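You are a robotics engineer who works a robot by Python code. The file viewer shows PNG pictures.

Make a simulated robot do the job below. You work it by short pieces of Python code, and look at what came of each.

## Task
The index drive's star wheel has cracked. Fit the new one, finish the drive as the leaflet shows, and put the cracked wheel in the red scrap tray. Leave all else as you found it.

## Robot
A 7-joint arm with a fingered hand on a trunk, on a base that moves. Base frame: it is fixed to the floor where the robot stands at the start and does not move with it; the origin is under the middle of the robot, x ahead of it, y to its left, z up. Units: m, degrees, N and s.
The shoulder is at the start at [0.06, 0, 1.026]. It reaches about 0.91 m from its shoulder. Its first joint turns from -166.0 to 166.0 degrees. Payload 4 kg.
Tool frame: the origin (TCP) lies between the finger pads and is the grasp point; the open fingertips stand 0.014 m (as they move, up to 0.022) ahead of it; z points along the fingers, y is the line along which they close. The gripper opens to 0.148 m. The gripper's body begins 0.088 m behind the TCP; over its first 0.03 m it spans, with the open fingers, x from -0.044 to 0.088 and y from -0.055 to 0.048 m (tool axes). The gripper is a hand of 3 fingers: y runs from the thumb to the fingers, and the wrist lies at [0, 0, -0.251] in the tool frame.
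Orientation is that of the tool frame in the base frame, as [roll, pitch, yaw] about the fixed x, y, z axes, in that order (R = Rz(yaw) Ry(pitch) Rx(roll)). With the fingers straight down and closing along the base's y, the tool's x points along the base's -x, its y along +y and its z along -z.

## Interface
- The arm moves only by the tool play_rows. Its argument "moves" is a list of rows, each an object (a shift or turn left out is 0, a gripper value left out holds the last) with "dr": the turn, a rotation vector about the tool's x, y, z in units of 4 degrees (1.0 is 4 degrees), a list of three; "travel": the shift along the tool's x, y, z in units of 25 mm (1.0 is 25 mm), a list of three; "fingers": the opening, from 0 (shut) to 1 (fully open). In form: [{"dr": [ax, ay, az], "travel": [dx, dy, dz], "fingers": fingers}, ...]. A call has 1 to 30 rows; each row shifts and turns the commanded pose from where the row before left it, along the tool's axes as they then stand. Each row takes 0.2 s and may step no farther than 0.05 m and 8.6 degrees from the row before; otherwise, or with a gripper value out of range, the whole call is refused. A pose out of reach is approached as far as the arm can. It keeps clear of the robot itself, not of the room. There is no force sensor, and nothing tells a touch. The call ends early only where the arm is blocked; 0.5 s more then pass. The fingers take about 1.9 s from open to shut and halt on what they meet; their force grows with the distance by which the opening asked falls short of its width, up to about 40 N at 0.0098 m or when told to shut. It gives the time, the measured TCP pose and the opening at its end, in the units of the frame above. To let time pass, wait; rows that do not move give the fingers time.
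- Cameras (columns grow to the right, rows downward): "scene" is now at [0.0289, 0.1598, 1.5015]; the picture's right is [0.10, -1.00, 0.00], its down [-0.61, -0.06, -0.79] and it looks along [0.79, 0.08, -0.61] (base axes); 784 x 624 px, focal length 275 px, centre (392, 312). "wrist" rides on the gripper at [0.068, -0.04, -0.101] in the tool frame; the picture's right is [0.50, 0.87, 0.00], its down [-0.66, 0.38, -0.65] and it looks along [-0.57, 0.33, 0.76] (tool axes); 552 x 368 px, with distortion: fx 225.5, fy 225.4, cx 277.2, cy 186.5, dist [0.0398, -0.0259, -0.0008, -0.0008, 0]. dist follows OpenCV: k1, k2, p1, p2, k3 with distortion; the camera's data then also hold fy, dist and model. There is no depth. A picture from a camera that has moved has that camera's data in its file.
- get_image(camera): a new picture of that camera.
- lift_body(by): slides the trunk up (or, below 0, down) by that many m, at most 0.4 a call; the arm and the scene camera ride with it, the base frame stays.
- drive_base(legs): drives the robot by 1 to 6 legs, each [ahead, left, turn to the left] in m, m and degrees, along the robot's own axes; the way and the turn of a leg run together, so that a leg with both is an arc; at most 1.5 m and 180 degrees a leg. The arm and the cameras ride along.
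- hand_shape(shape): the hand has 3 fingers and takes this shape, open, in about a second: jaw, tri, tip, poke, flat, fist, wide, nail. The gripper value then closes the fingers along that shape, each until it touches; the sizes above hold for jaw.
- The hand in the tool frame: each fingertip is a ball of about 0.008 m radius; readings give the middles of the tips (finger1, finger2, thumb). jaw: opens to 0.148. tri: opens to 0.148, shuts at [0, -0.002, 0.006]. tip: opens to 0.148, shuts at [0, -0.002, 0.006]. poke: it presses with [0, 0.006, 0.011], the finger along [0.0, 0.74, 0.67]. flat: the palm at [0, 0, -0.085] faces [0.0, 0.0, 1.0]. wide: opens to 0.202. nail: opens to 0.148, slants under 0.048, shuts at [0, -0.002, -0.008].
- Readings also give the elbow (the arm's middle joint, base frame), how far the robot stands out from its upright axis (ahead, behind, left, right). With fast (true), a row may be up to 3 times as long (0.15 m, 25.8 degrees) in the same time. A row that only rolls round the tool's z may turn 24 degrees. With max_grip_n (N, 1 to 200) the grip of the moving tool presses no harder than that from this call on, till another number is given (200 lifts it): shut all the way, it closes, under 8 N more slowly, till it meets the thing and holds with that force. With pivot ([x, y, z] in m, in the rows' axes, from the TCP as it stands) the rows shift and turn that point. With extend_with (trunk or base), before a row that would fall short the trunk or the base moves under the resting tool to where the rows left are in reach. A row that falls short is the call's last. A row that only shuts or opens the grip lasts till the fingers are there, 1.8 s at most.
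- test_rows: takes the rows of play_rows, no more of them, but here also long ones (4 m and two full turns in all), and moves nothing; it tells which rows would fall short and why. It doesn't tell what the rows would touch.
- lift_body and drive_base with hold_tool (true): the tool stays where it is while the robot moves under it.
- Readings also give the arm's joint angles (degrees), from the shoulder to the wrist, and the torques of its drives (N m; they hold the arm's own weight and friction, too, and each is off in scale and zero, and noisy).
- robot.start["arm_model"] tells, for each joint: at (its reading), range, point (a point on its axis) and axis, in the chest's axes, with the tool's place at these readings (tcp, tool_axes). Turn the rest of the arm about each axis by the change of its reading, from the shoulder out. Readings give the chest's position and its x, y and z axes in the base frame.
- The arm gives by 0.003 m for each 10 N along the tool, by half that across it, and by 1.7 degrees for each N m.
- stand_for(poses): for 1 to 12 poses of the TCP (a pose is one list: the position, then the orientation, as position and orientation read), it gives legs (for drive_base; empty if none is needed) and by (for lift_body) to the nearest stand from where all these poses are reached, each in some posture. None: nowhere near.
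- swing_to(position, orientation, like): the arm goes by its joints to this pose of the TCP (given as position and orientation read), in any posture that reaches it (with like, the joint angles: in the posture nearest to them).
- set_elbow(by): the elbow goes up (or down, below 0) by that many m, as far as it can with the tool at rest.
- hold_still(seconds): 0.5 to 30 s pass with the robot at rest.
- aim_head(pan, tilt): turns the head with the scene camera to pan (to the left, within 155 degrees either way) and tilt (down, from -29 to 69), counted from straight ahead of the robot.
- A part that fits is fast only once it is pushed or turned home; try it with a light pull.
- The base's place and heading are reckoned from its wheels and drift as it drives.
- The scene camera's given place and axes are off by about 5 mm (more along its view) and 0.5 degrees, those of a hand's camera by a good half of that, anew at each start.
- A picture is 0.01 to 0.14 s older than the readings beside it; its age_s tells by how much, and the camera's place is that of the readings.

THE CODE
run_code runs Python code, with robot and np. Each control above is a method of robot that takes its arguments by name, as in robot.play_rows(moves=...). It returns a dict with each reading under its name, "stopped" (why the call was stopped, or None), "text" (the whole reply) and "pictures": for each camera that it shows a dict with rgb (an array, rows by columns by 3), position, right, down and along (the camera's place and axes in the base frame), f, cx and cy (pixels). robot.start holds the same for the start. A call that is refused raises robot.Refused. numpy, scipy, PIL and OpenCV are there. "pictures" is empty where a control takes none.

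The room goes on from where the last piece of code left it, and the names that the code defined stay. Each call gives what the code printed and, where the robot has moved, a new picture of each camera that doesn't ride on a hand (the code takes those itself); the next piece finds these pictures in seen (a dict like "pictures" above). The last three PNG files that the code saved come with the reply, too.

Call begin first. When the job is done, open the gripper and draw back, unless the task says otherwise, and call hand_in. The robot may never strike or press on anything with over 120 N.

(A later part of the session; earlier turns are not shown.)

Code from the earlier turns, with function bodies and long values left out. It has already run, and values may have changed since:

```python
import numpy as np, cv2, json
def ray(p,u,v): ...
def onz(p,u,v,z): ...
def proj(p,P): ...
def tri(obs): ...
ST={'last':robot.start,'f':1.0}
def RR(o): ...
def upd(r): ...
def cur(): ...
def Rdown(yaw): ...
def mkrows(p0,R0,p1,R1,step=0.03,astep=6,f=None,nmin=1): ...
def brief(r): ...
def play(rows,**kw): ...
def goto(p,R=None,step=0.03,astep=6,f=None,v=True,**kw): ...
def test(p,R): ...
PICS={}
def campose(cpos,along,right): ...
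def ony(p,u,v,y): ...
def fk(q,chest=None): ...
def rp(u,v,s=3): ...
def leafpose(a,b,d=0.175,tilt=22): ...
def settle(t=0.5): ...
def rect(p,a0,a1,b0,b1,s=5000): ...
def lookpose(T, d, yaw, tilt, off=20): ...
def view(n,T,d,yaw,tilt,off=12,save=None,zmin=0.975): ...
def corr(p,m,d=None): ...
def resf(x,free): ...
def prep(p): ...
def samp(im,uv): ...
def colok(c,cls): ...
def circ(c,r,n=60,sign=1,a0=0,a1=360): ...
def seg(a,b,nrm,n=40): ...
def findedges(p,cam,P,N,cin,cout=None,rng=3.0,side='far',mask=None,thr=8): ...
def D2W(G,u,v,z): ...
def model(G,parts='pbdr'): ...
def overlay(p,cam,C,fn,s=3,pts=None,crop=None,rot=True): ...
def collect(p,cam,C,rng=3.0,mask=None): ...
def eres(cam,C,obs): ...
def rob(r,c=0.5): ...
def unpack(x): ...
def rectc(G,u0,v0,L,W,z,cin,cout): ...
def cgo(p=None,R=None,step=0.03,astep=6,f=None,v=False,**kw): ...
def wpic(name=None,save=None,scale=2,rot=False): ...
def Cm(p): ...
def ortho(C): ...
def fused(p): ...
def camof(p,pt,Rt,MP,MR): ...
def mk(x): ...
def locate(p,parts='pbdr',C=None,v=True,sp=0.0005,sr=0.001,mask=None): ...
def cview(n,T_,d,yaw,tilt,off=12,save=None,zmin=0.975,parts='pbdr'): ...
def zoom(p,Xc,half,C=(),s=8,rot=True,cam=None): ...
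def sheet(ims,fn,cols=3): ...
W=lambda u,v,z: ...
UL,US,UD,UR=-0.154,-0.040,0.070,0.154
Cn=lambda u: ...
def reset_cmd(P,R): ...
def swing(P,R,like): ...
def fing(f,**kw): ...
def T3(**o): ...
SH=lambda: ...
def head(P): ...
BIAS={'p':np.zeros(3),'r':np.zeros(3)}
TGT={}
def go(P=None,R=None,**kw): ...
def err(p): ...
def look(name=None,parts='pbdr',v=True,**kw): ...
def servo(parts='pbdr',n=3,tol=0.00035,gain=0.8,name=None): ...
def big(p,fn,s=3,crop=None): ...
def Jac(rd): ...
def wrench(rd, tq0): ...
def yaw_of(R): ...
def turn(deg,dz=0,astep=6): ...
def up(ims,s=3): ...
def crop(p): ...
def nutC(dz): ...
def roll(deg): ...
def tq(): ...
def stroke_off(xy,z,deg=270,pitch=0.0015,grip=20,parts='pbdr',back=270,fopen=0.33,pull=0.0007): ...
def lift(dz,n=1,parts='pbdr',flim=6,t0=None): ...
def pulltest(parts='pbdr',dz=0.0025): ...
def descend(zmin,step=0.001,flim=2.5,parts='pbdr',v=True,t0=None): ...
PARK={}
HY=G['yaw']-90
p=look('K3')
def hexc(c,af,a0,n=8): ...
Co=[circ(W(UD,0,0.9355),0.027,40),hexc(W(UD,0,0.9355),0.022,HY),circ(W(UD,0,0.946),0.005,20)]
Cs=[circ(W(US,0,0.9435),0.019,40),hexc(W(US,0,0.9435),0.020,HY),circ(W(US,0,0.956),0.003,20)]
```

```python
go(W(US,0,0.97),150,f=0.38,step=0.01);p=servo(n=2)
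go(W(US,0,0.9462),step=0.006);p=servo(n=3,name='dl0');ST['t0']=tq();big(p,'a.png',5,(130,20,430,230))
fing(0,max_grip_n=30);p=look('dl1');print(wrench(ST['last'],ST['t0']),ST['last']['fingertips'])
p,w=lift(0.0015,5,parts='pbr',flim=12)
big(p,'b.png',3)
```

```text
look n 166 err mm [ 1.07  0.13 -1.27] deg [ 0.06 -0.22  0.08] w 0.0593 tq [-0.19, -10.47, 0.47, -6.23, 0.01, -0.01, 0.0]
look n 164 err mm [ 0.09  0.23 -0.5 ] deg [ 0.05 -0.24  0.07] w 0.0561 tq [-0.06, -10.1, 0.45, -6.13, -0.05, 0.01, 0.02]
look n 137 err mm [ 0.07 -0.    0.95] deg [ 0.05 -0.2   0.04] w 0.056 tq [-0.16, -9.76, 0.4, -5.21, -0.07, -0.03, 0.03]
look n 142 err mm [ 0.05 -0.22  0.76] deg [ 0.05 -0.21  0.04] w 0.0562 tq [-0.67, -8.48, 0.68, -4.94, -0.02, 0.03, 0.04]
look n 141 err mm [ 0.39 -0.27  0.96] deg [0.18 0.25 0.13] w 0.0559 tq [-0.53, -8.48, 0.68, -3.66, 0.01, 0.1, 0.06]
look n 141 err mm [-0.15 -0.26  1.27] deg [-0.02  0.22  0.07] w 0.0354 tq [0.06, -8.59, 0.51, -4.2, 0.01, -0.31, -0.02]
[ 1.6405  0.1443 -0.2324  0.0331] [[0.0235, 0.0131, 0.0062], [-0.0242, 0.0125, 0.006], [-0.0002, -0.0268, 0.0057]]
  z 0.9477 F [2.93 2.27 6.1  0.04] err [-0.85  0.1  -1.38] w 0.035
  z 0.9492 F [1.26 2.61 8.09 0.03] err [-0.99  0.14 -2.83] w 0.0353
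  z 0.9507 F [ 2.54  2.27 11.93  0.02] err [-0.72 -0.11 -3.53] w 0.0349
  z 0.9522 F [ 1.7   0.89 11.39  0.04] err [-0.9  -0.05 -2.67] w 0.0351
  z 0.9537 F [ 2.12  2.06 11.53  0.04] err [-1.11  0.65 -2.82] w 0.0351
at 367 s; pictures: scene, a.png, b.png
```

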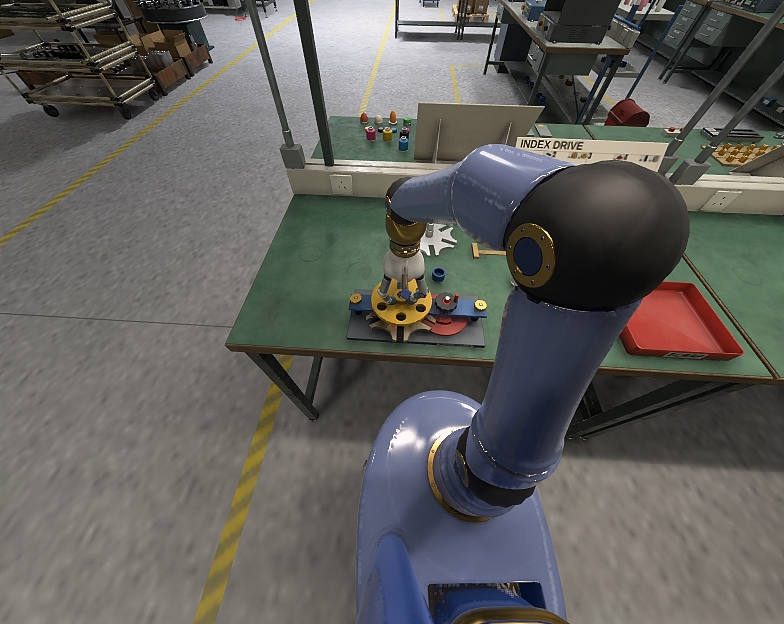

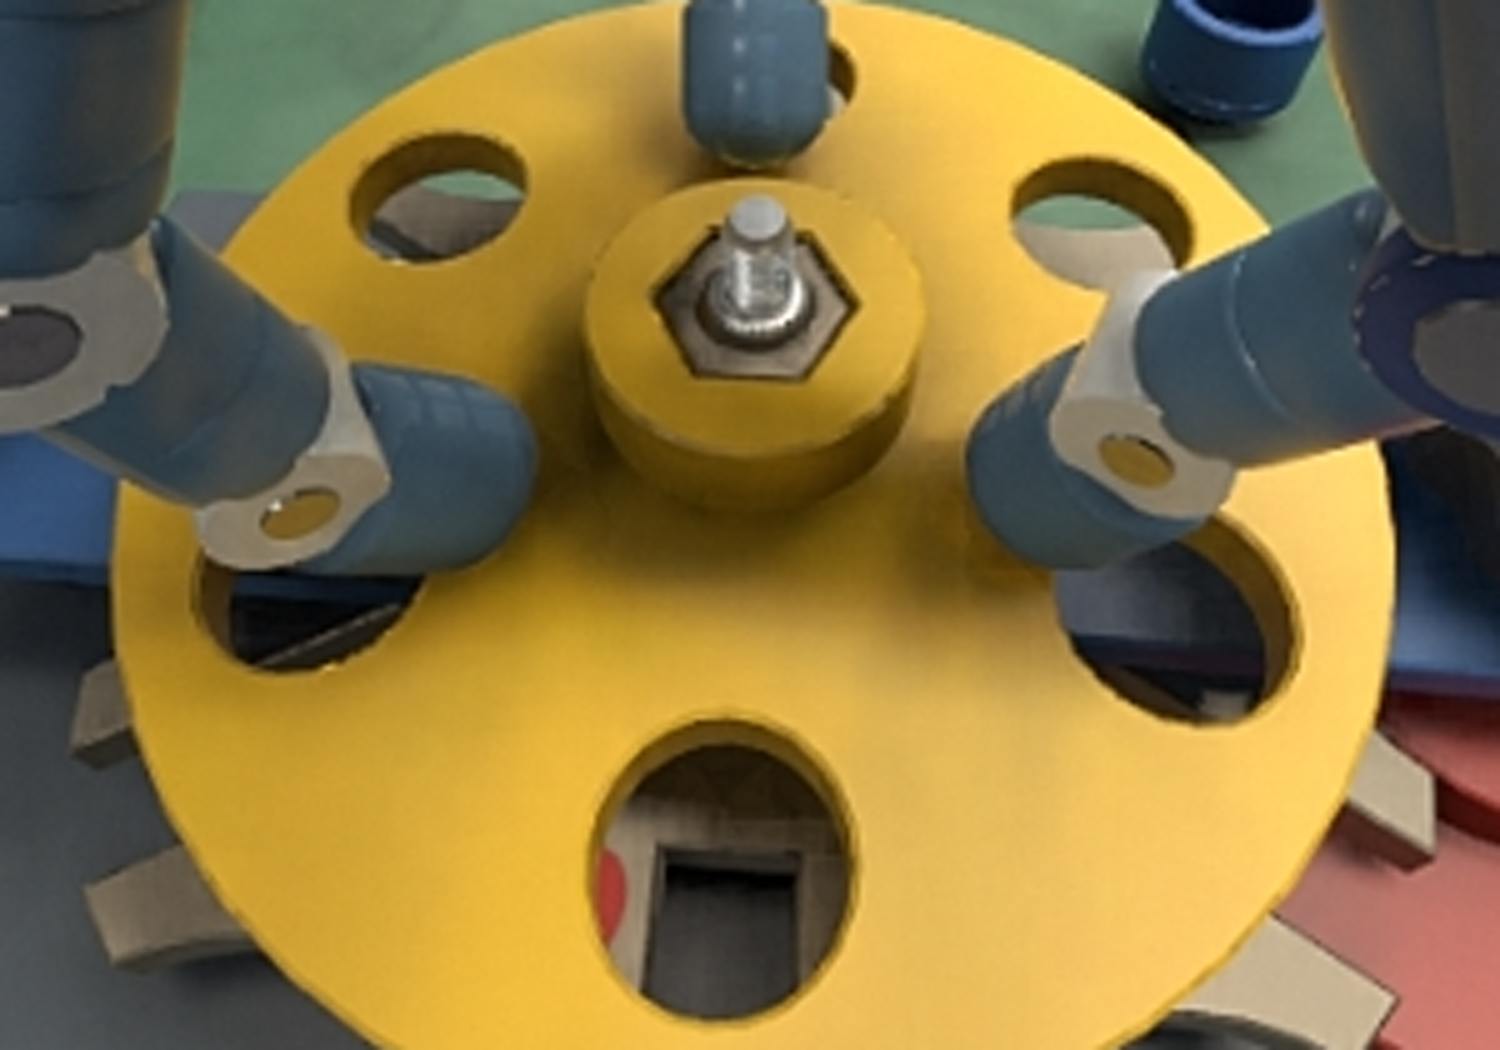

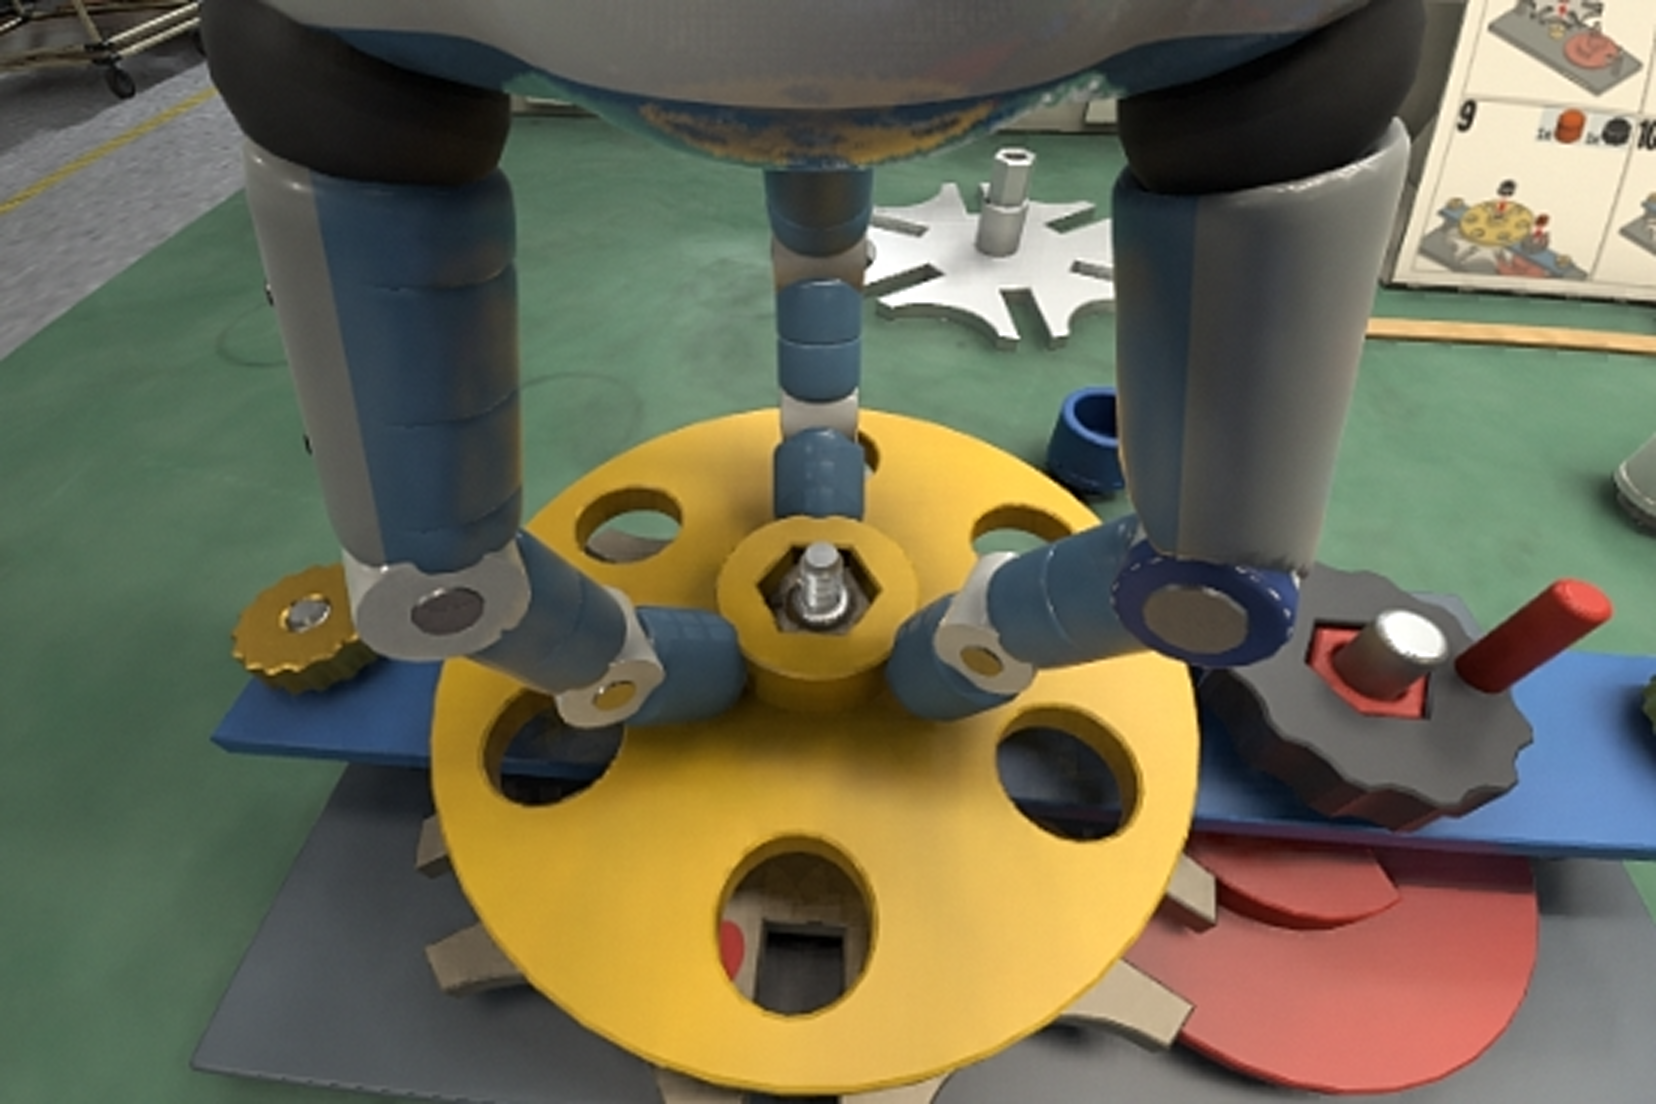

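```python
ST['t0']=np.array([-0.12,-10.6,0.42,-6.05,-0.02,0,0.02]);print(wrench(ST['last'],ST['t0']))
p,w=lift(0.004,8,parts='pbr',flim=12)
print(BIAS)
go(TGT['p']+[0,0,0.03],step=0.01);p=look('dlfree','pbr');big(p,'a.png')
```

```text
[1.351  2.3146 4.9973 0.0336]
  z 0.9577 F [0.93 1.2  4.69 0.05] err [-1.28  0.28 -2.94] w 0.0351
  z 0.9617 F [0.56 0.49 4.07 0.03] err [-0.52  0.13 -2.76] w 0.0352
  z 0.9657 F [0.72 1.01 4.11 0.03] err [-0.79  0.38 -3.2 ] w 0.0352
  z 0.9697 F [0.64 0.99 3.65 0.03] err [-0.58  0.43 -2.6 ] w 0.0352
  z 0.9737 F [0.02 0.07 4.03 0.03] err [-0.54  0.58 -2.46] w 0.0353
  z 0.9777 F [0.02 0.08 3.8  0.01] err [ 0.1   0.88 -1.25] w 0.0353
  z 0.9817 F [0.03 0.16 4.   0.04] err [-0.68  1.25 -1.03] w 0.0354
  z 0.9857 F [0.06 0.13 4.1  0.01] err [-0.46  1.33 -1.61] w 0.0354
{'p': array([ 0.0009,  0.0002, -0.0038]), 'r': array([ 0.0013, -0.0018, -0.0068])}
look n 65 err mm [-1.2   0.86 -1.37] deg [-0.01  0.29  0.22] w 0.0351 tq [-0.21, -11.23, 0.37, -7.75, -0.02, -0.01, 0.01]
at 377 s; pictures: scene, a.png
```

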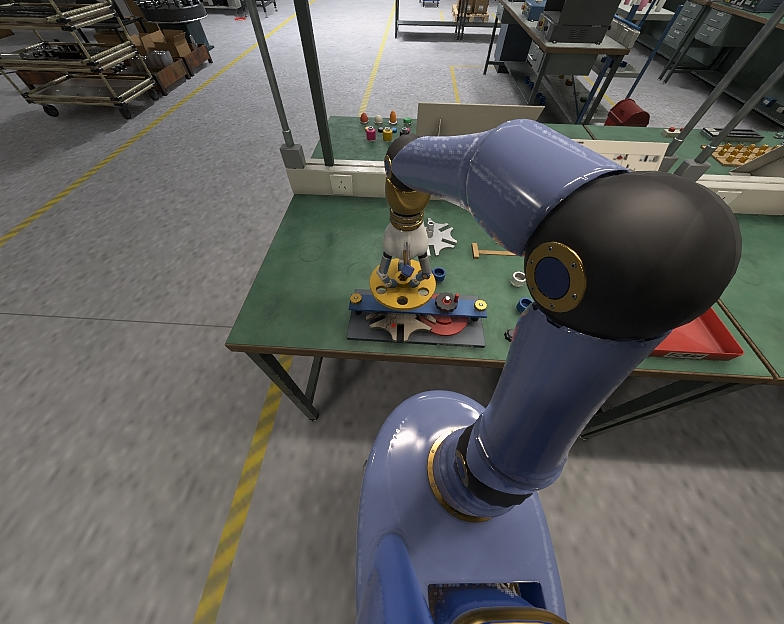

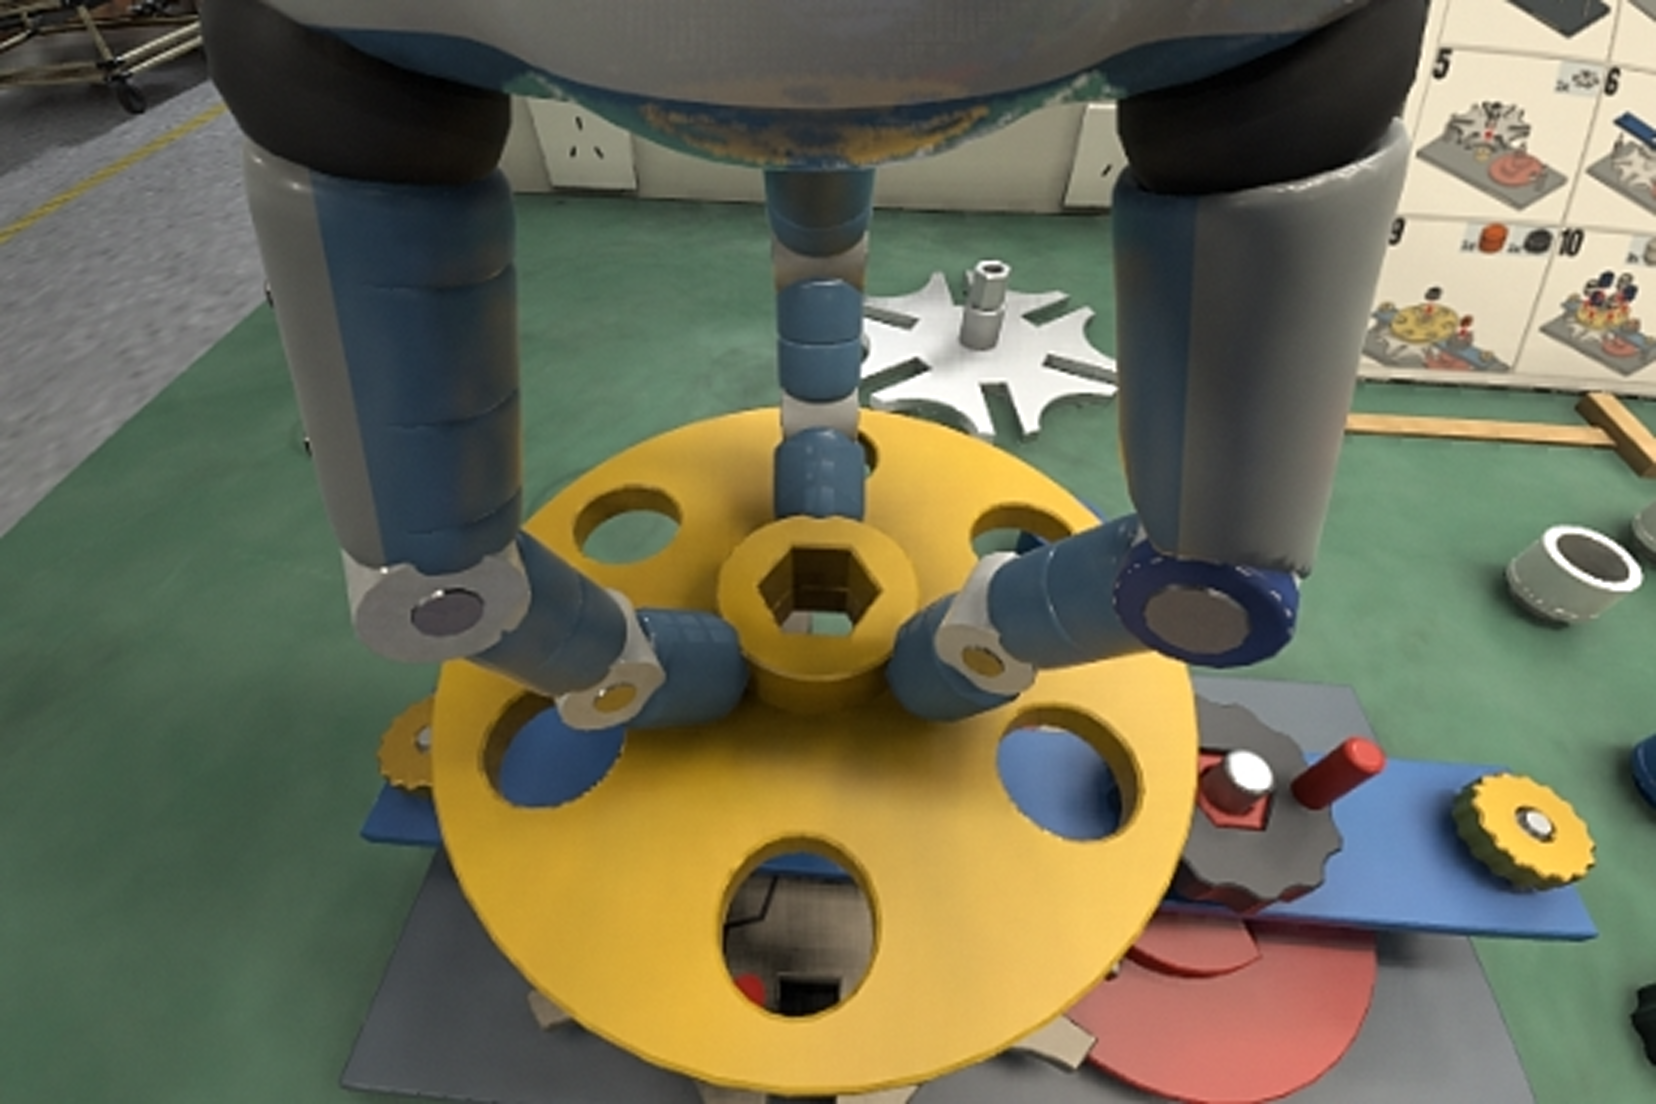

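```python
go([0.61,0.785,1.015],step=0.025)
go([0.61,0.785,0.90],step=0.02);go([0.61,0.785,0.889],step=0.005)
hit,p,w=descend(0.868,step=0.0015,parts='p',flim=4.5)
big(p,'a.png')
```

```text
z 0.8875 true 0.8846 F [ 0.14  0.23 -0.11  0.04] err [ 2.11  0.94 -2.9 ]
  z 0.886 true 0.8836 F [0.11 0.03 0.02 0.  ] err [ 1.54  0.62 -2.36]
  z 0.8845 true 0.8829 F [ 0.04  0.1  -0.15  0.02] err [ 2.07  0.82 -1.57]
  z 0.883 true 0.8826 F [ 0.05  0.11 -0.16  0.03] err [ 1.86  1.7  -0.35]
  z 0.8815 true 0.8796 F [-0.01  0.11 -0.04  0.  ] err [ 1.67  1.2  -1.9 ]
  z 0.88 true 0.8779 F [ 0.01  0.12 -0.02  0.02] err [ 1.83  1.29 -2.13]
  z 0.8785 true 0.8762 F [ 0.    0.03 -0.12  0.01] err [ 2.29  0.44 -2.25]
  z 0.877 true 0.8752 F [ 0.11  0.02 -0.73  0.04] err [ 2.21  1.67 -1.79]
  z 0.8755 true 0.8742 F [-0.58  0.46 -2.83 -0.01] err [ 1.71  0.58 -1.26]
  z 0.874 true 0.8748 F [ 0.23 -1.23 -5.43 -0.01] err [0.64 1.02 0.81]
at 395 s; pictures: scene, a.png
```

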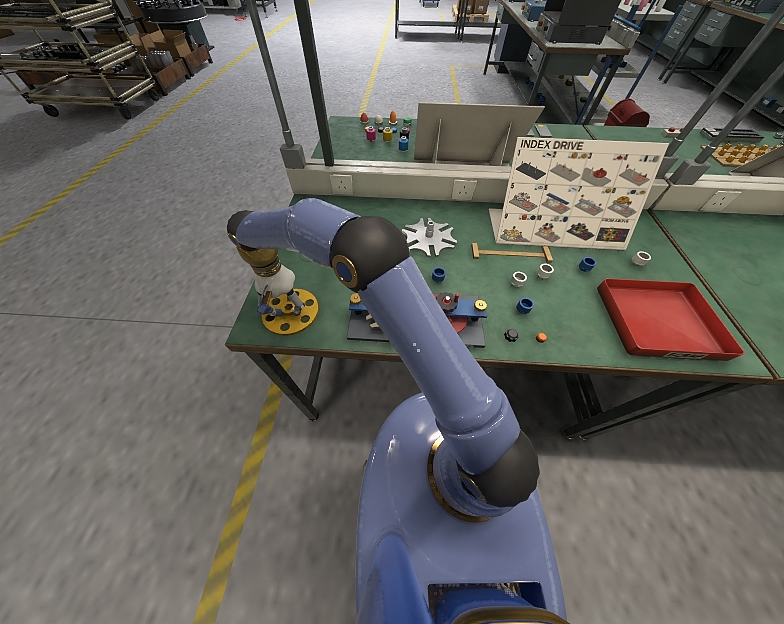

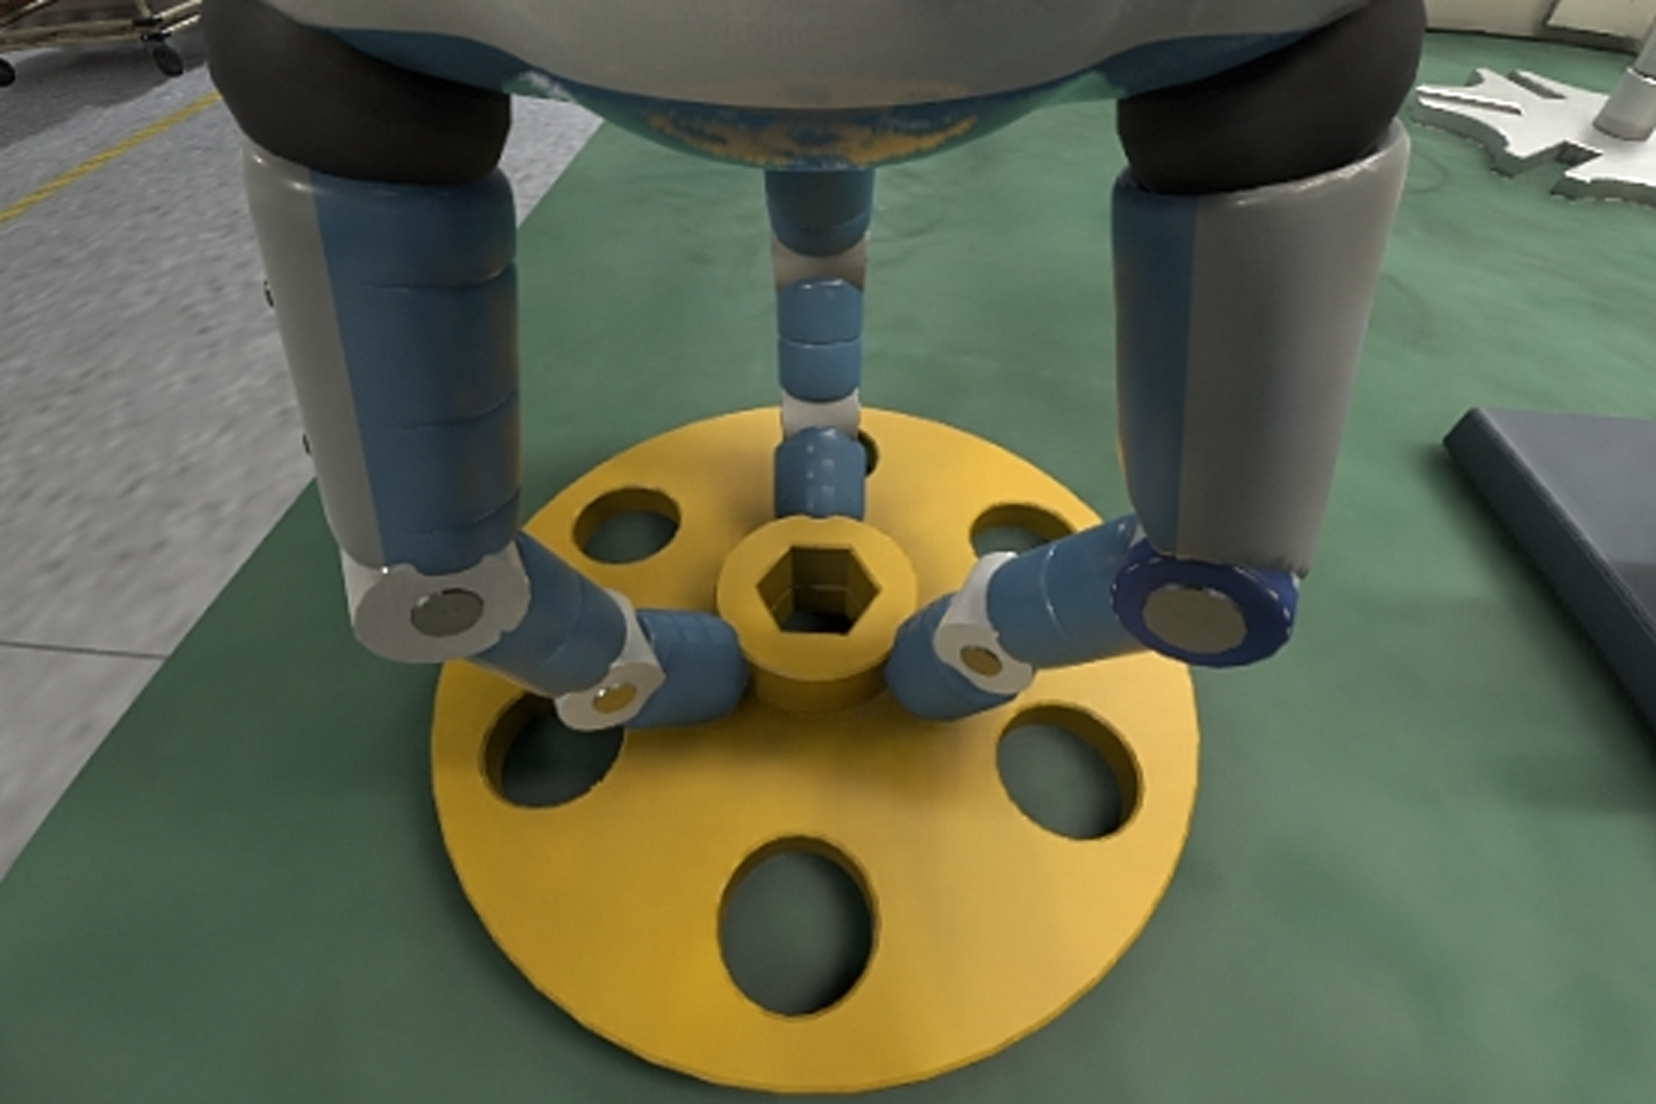

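```python
fing(0.34);p=look('dlpark','p');PARK['dl']=(p['T'][0].copy(),yaw_of(TGT['R']))
go(TGT['p']+[0,0,0.03],step=0.008);p=look('dlpark2','p')
go([0.61,0.785,1.02],step=0.03)
go(W(UD,0,1.02),HY+225,f=0.5,step=0.03)
go(W(UD,0,0.985),step=0.02);p=servo('pbr',n=2,name='kn_h');big(p,'a.png')
def servo(parts='pbdr',n=3,tol=0.00035,gain=0.8,name=None,z=True,**kw):
    for i in range(n):
        p=look(name,parts,**kw);e,er=err(p)
        if not z: e[2]=0
        if (np.abs(e).max()<tol and np.degrees(np.abs(er)).max()<0.25) or i==n-1: return p
        BIAS['p']=BIAS['p']+gain*e
        if np.degrees(np.abs(er)).max()>0.15: BIAS['r']=BIAS['r']+er*0.4
        go()
go(W(UD,0,0.9355),step=0.008);p=servo('pbr',n=3,name='kn0');ST['t0']=tq();big(p,'b.png',5,(130,20,430,230))
```

```text
look n 5 err mm [ 1.76  0.8  -1.35] deg [0.04 0.2  0.11] w 0.0448 tq [-0.18, -18.27, 1.33, -5.4, -0.05, 0.24, 0.03]
look n 5 err mm [ 1.86  1.47 -2.17] deg [0.07 0.26 0.1 ] w 0.0497 tq [-0.26, -18.74, 1.59, -6.22, -0.01, 0.02, 0.0]
look n 114 err mm [-0.83  1.19 -0.11] deg [-0.27  0.21  0.15] w 0.0735 tq [-0.14, -9.31, 0.31, -6.31, -0.01, 0.05, -0.02]
look n 111 err mm [ 0.47  0.01 -0.74] deg [-0.21  0.23  0.18] w 0.0735 tq [-0.29, -9.14, 0.25, -6.18, -0.03, 0.04, 0.01]
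look n 58 err mm [-0.35 -0.52 -1.08] deg [-0.23  0.19  0.11] w 0.0735 tq [-0.2, -10.0, 0.23, -5.66, 0.0, 0.01, 0.0]
look n 65 err mm [ 0.68  0.68 -0.24] deg [ 0.27  0.14 -0.36] w 0.0735 tq [-0.17, -9.64, 0.38, -5.79, -0.04, 0.01, 0.01]
look n 63 err mm [-0.62  0.19  0.29] deg [ 0.   -0.22 -0.  ] w 0.0735 tq [-0.22, -9.51, 0.22, -5.73, -0.03, 0.02, 0.03]
at 410 s; pictures: scene, a.png, b.png
```

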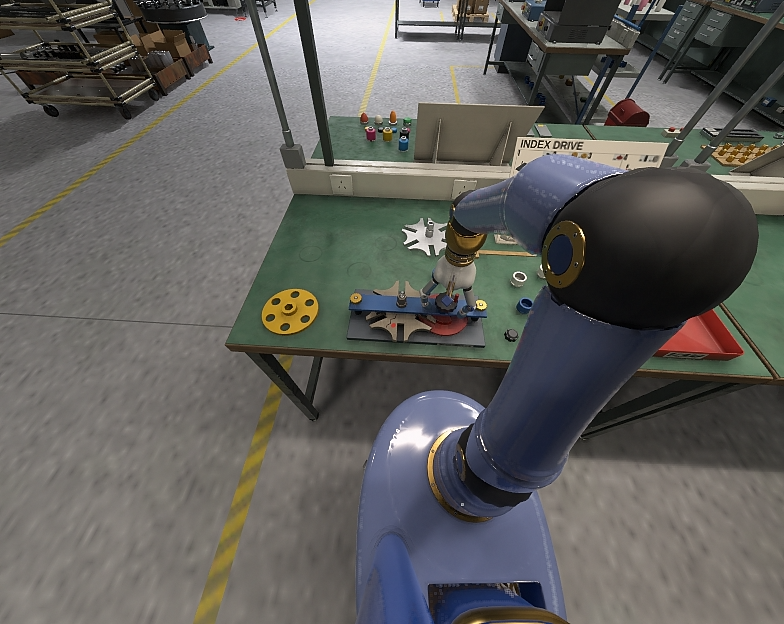

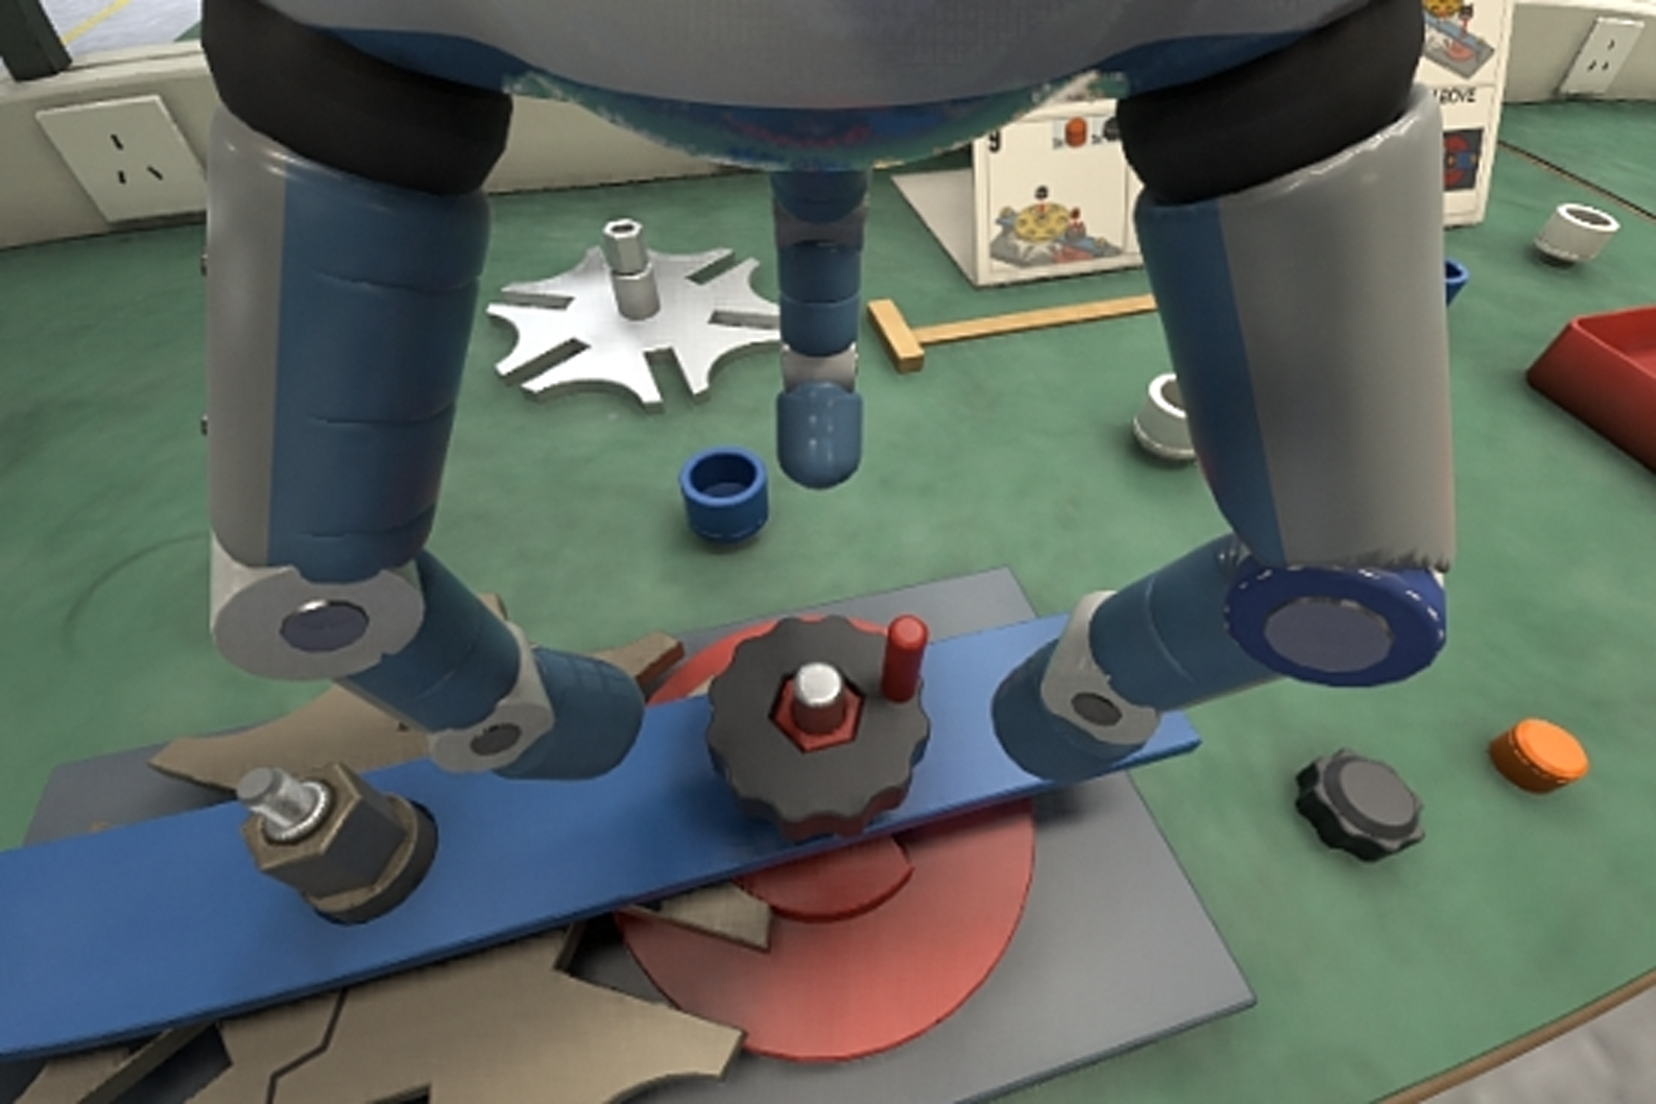

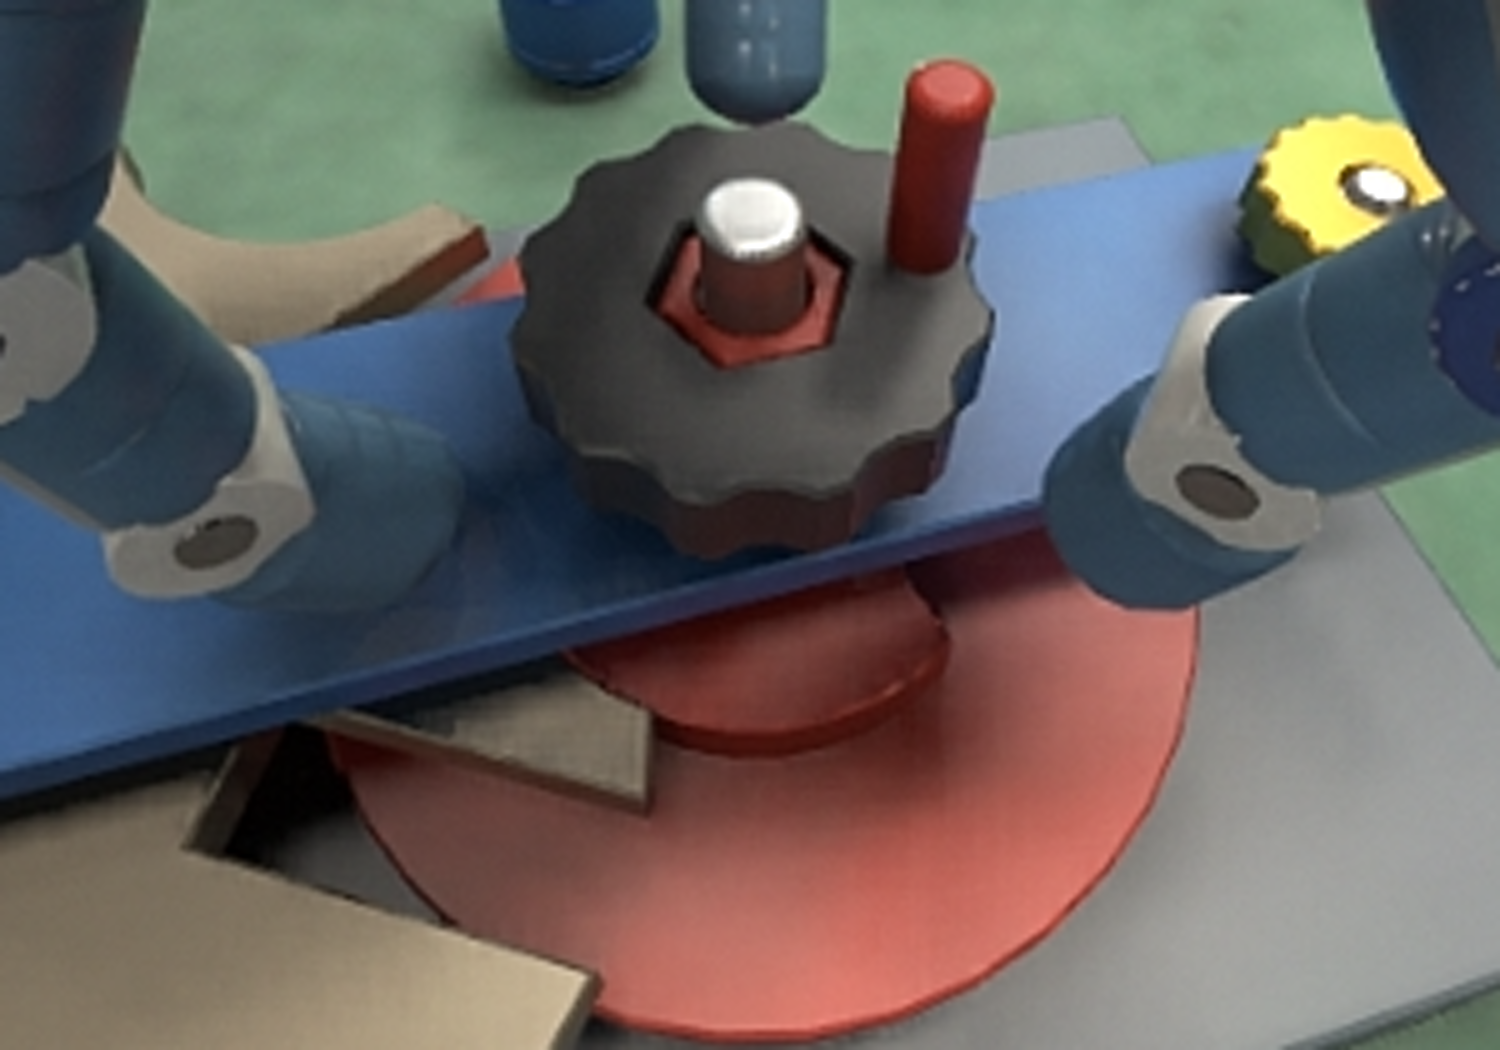

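```python
go(W(UD,0,0.937));p=look('kn0b','pbr');ST['t0']=tq()
fing(0,max_grip_n=20);p=look('kn1','pbr');print(wrench(ST['last'],ST['t0']),ST['last']['fingertips'])
p,w=lift(0.002,3,parts='pbr',flim=10)
if abs(w[2])<6: p,w=lift(0.004,6,parts='pbr',flim=8)
big(p,'a.png',5,(130,20,430,230))
```

```text
look n 65 err mm [-0.21 -0.16 -0.05] deg [-0.02 -0.23  0.01] w 0.0735 tq [-0.24, -9.31, 0.31, -5.86, -0.04, 0.03, -0.01]
look n 68 err mm [-0.22 -0.19 -0.13] deg [-0.01 -0.23  0.  ] w 0.0505 tq [-0.11, -9.77, 0.38, -5.95, -0.01, 0.0, 0.02]
[ 0.0131  0.0354  0.7159 -0.0319] [[0.0279, 0.0163, 0.005], [-0.0289, 0.0172, 0.0051], [-0.0007, -0.0315, 0.0055]]
  z 0.939 F [ 0.08 -0.02  0.   -0.01] err [-0.03 -0.32 -0.61] w 0.0506
  z 0.941 F [ 0.48 -1.1   0.57 -0.  ] err [-0.08 -0.74 -0.63] w 0.0504
  z 0.943 F [ 0.05 -0.12  0.31 -0.03] err [-0.21 -0.57 -0.42] w 0.0504
  z 0.947 F [-0.1   0.05  0.08 -0.  ] err [-0.57 -0.09 -0.21] w 0.0504
  z 0.951 F [ 0.09 -0.07  0.12 -0.01] err [-0.11 -0.3  -0.25] w 0.0504
  z 0.955 F [ 0.12 -0.04 -0.1  -0.  ] err [-0.21 -0.19 -0.32] w 0.0504
  z 0.959 F [ 0.12  0.03  0.11 -0.01] err [-0.57  0.09  0.36] w 0.0504
  z 0.963 F [ 0.09  0.08  0.13 -0.  ] err [-0.42  0.22  0.03] w 0.0506
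  z 0.967 F [ 0.2  -0.04  0.06 -0.01] err [-0.33  0.16  0.53] w 0.0506
at 422 s; pictures: scene, a.png
```

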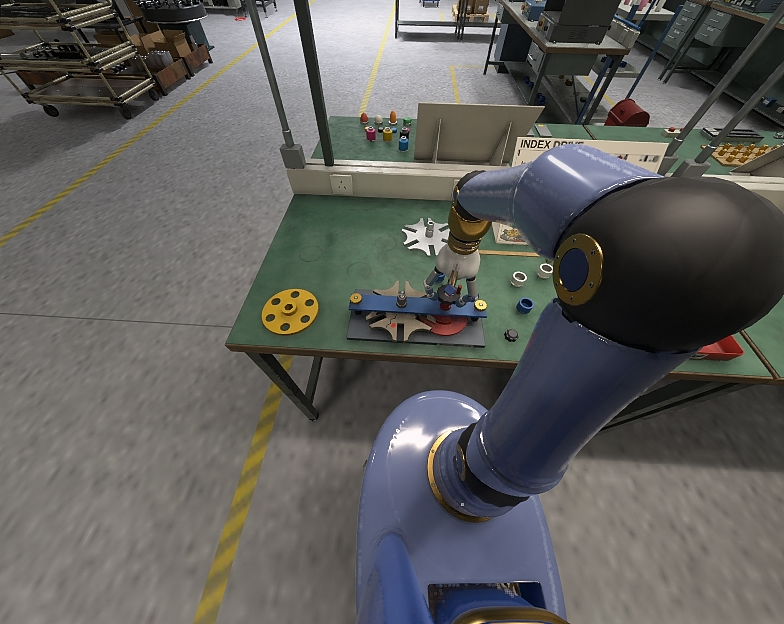

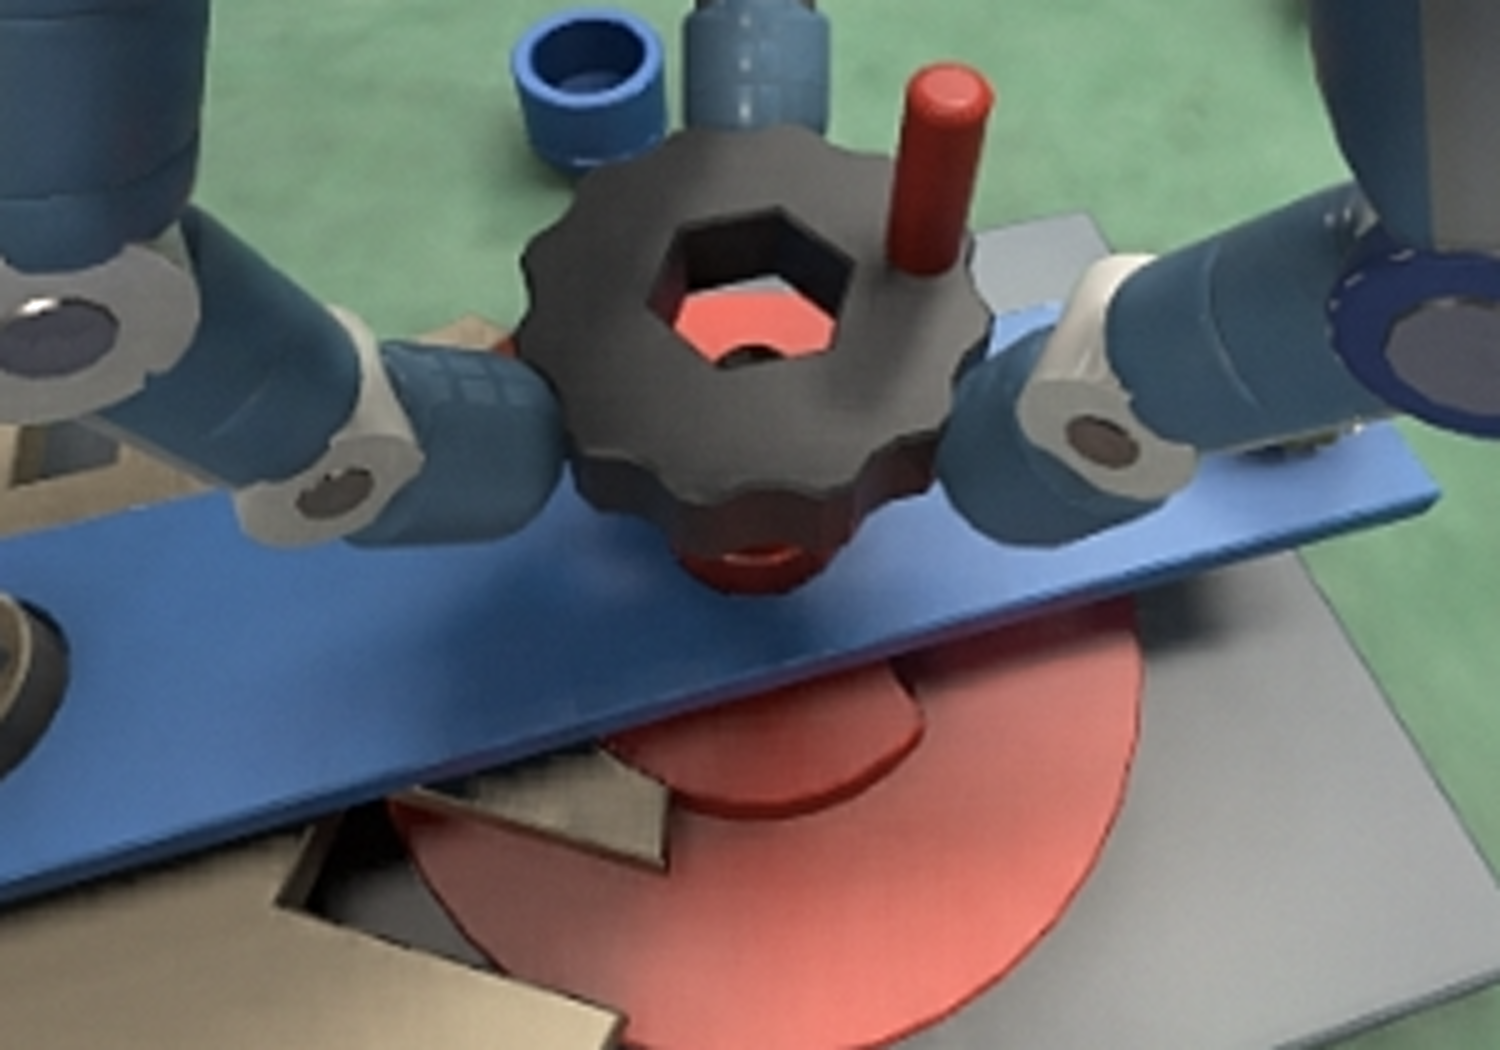

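```python
go(TGT['p']+[0,0,0.045],step=0.015)
go([0.535,0.035,1.012],step=0.03)
go([0.535,0.035,0.89],step=0.02);go([0.535,0.035,0.876],step=0.005)
hit,p,w=descend(0.860,step=0.0012,parts='p',flim=1.8)
big(p,'a.png')
if hit:
    go(TGT['p']+[0,0,0.0006]);fing(0.45);p=look('knpark','p');PARK['kn']=(p['T'][0].copy(),yaw_of(TGT['R']))
    go(TGT['p']+[0,0,0.045],step=0.008);p=look('knpark2','p');big(p,'b.png',2)
    go([0.535,0.035,1.01],step=0.03)
```

```text
z 0.8748 true 0.8748 F [-0.15 -0.22 -0.66 -0.  ] err [-2.09 -0.68  0.  ]
  z 0.8736 true 0.8734 F [ 0.04 -0.03 -0.45  0.01] err [-2.4  -0.36 -0.23]
  z 0.8724 true 0.873 F [-0.05  0.03 -0.1   0.01] err [-2.44 -0.33  0.65]
  z 0.8712 true 0.8711 F [-0.22 -0.01  0.14  0.  ] err [-1.61 -0.47 -0.07]
  z 0.87 true 0.8687 F [-0.22  0.12 -0.03  0.01] err [-1.55 -0.27 -1.28]
  z 0.8688 true 0.8685 F [-0.09 -0.13 -0.34 -0.01] err [-1.35 -0.45 -0.28]
  z 0.8676 true 0.868 F [-0.13  0.04  0.26  0.01] err [-1.6  -1.31  0.39]
  z 0.8664 true 0.8664 F [ 0.01 -0.03  0.41  0.01] err [-1.08 -1.28  0.03]
  z 0.8652 true 0.8654 F [-0.1  -0.14 -0.09  0.01] err [-1.92 -0.32  0.17]
  z 0.864 true 0.8651 F [-0.18 -0.22 -2.95  0.03] err [-1.87 -0.36  1.09]
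look n 0 err mm [-1.53 -0.39  0.73] deg [ 0.08 -0.24  0.01] w 0.0693 tq [0.1, -12.6, -0.92, -5.09, -0.08, -0.07, -0.01]
look n 0 err mm [-2.51 -0.26 -0.35] deg [-0.07 -0.22 -0.06] w 0.0671 tq [-0.08, -13.09, -0.83, -5.93, -0.04, 0.01, 0.0]
at 445 s; pictures: scene, a.png, b.png
```

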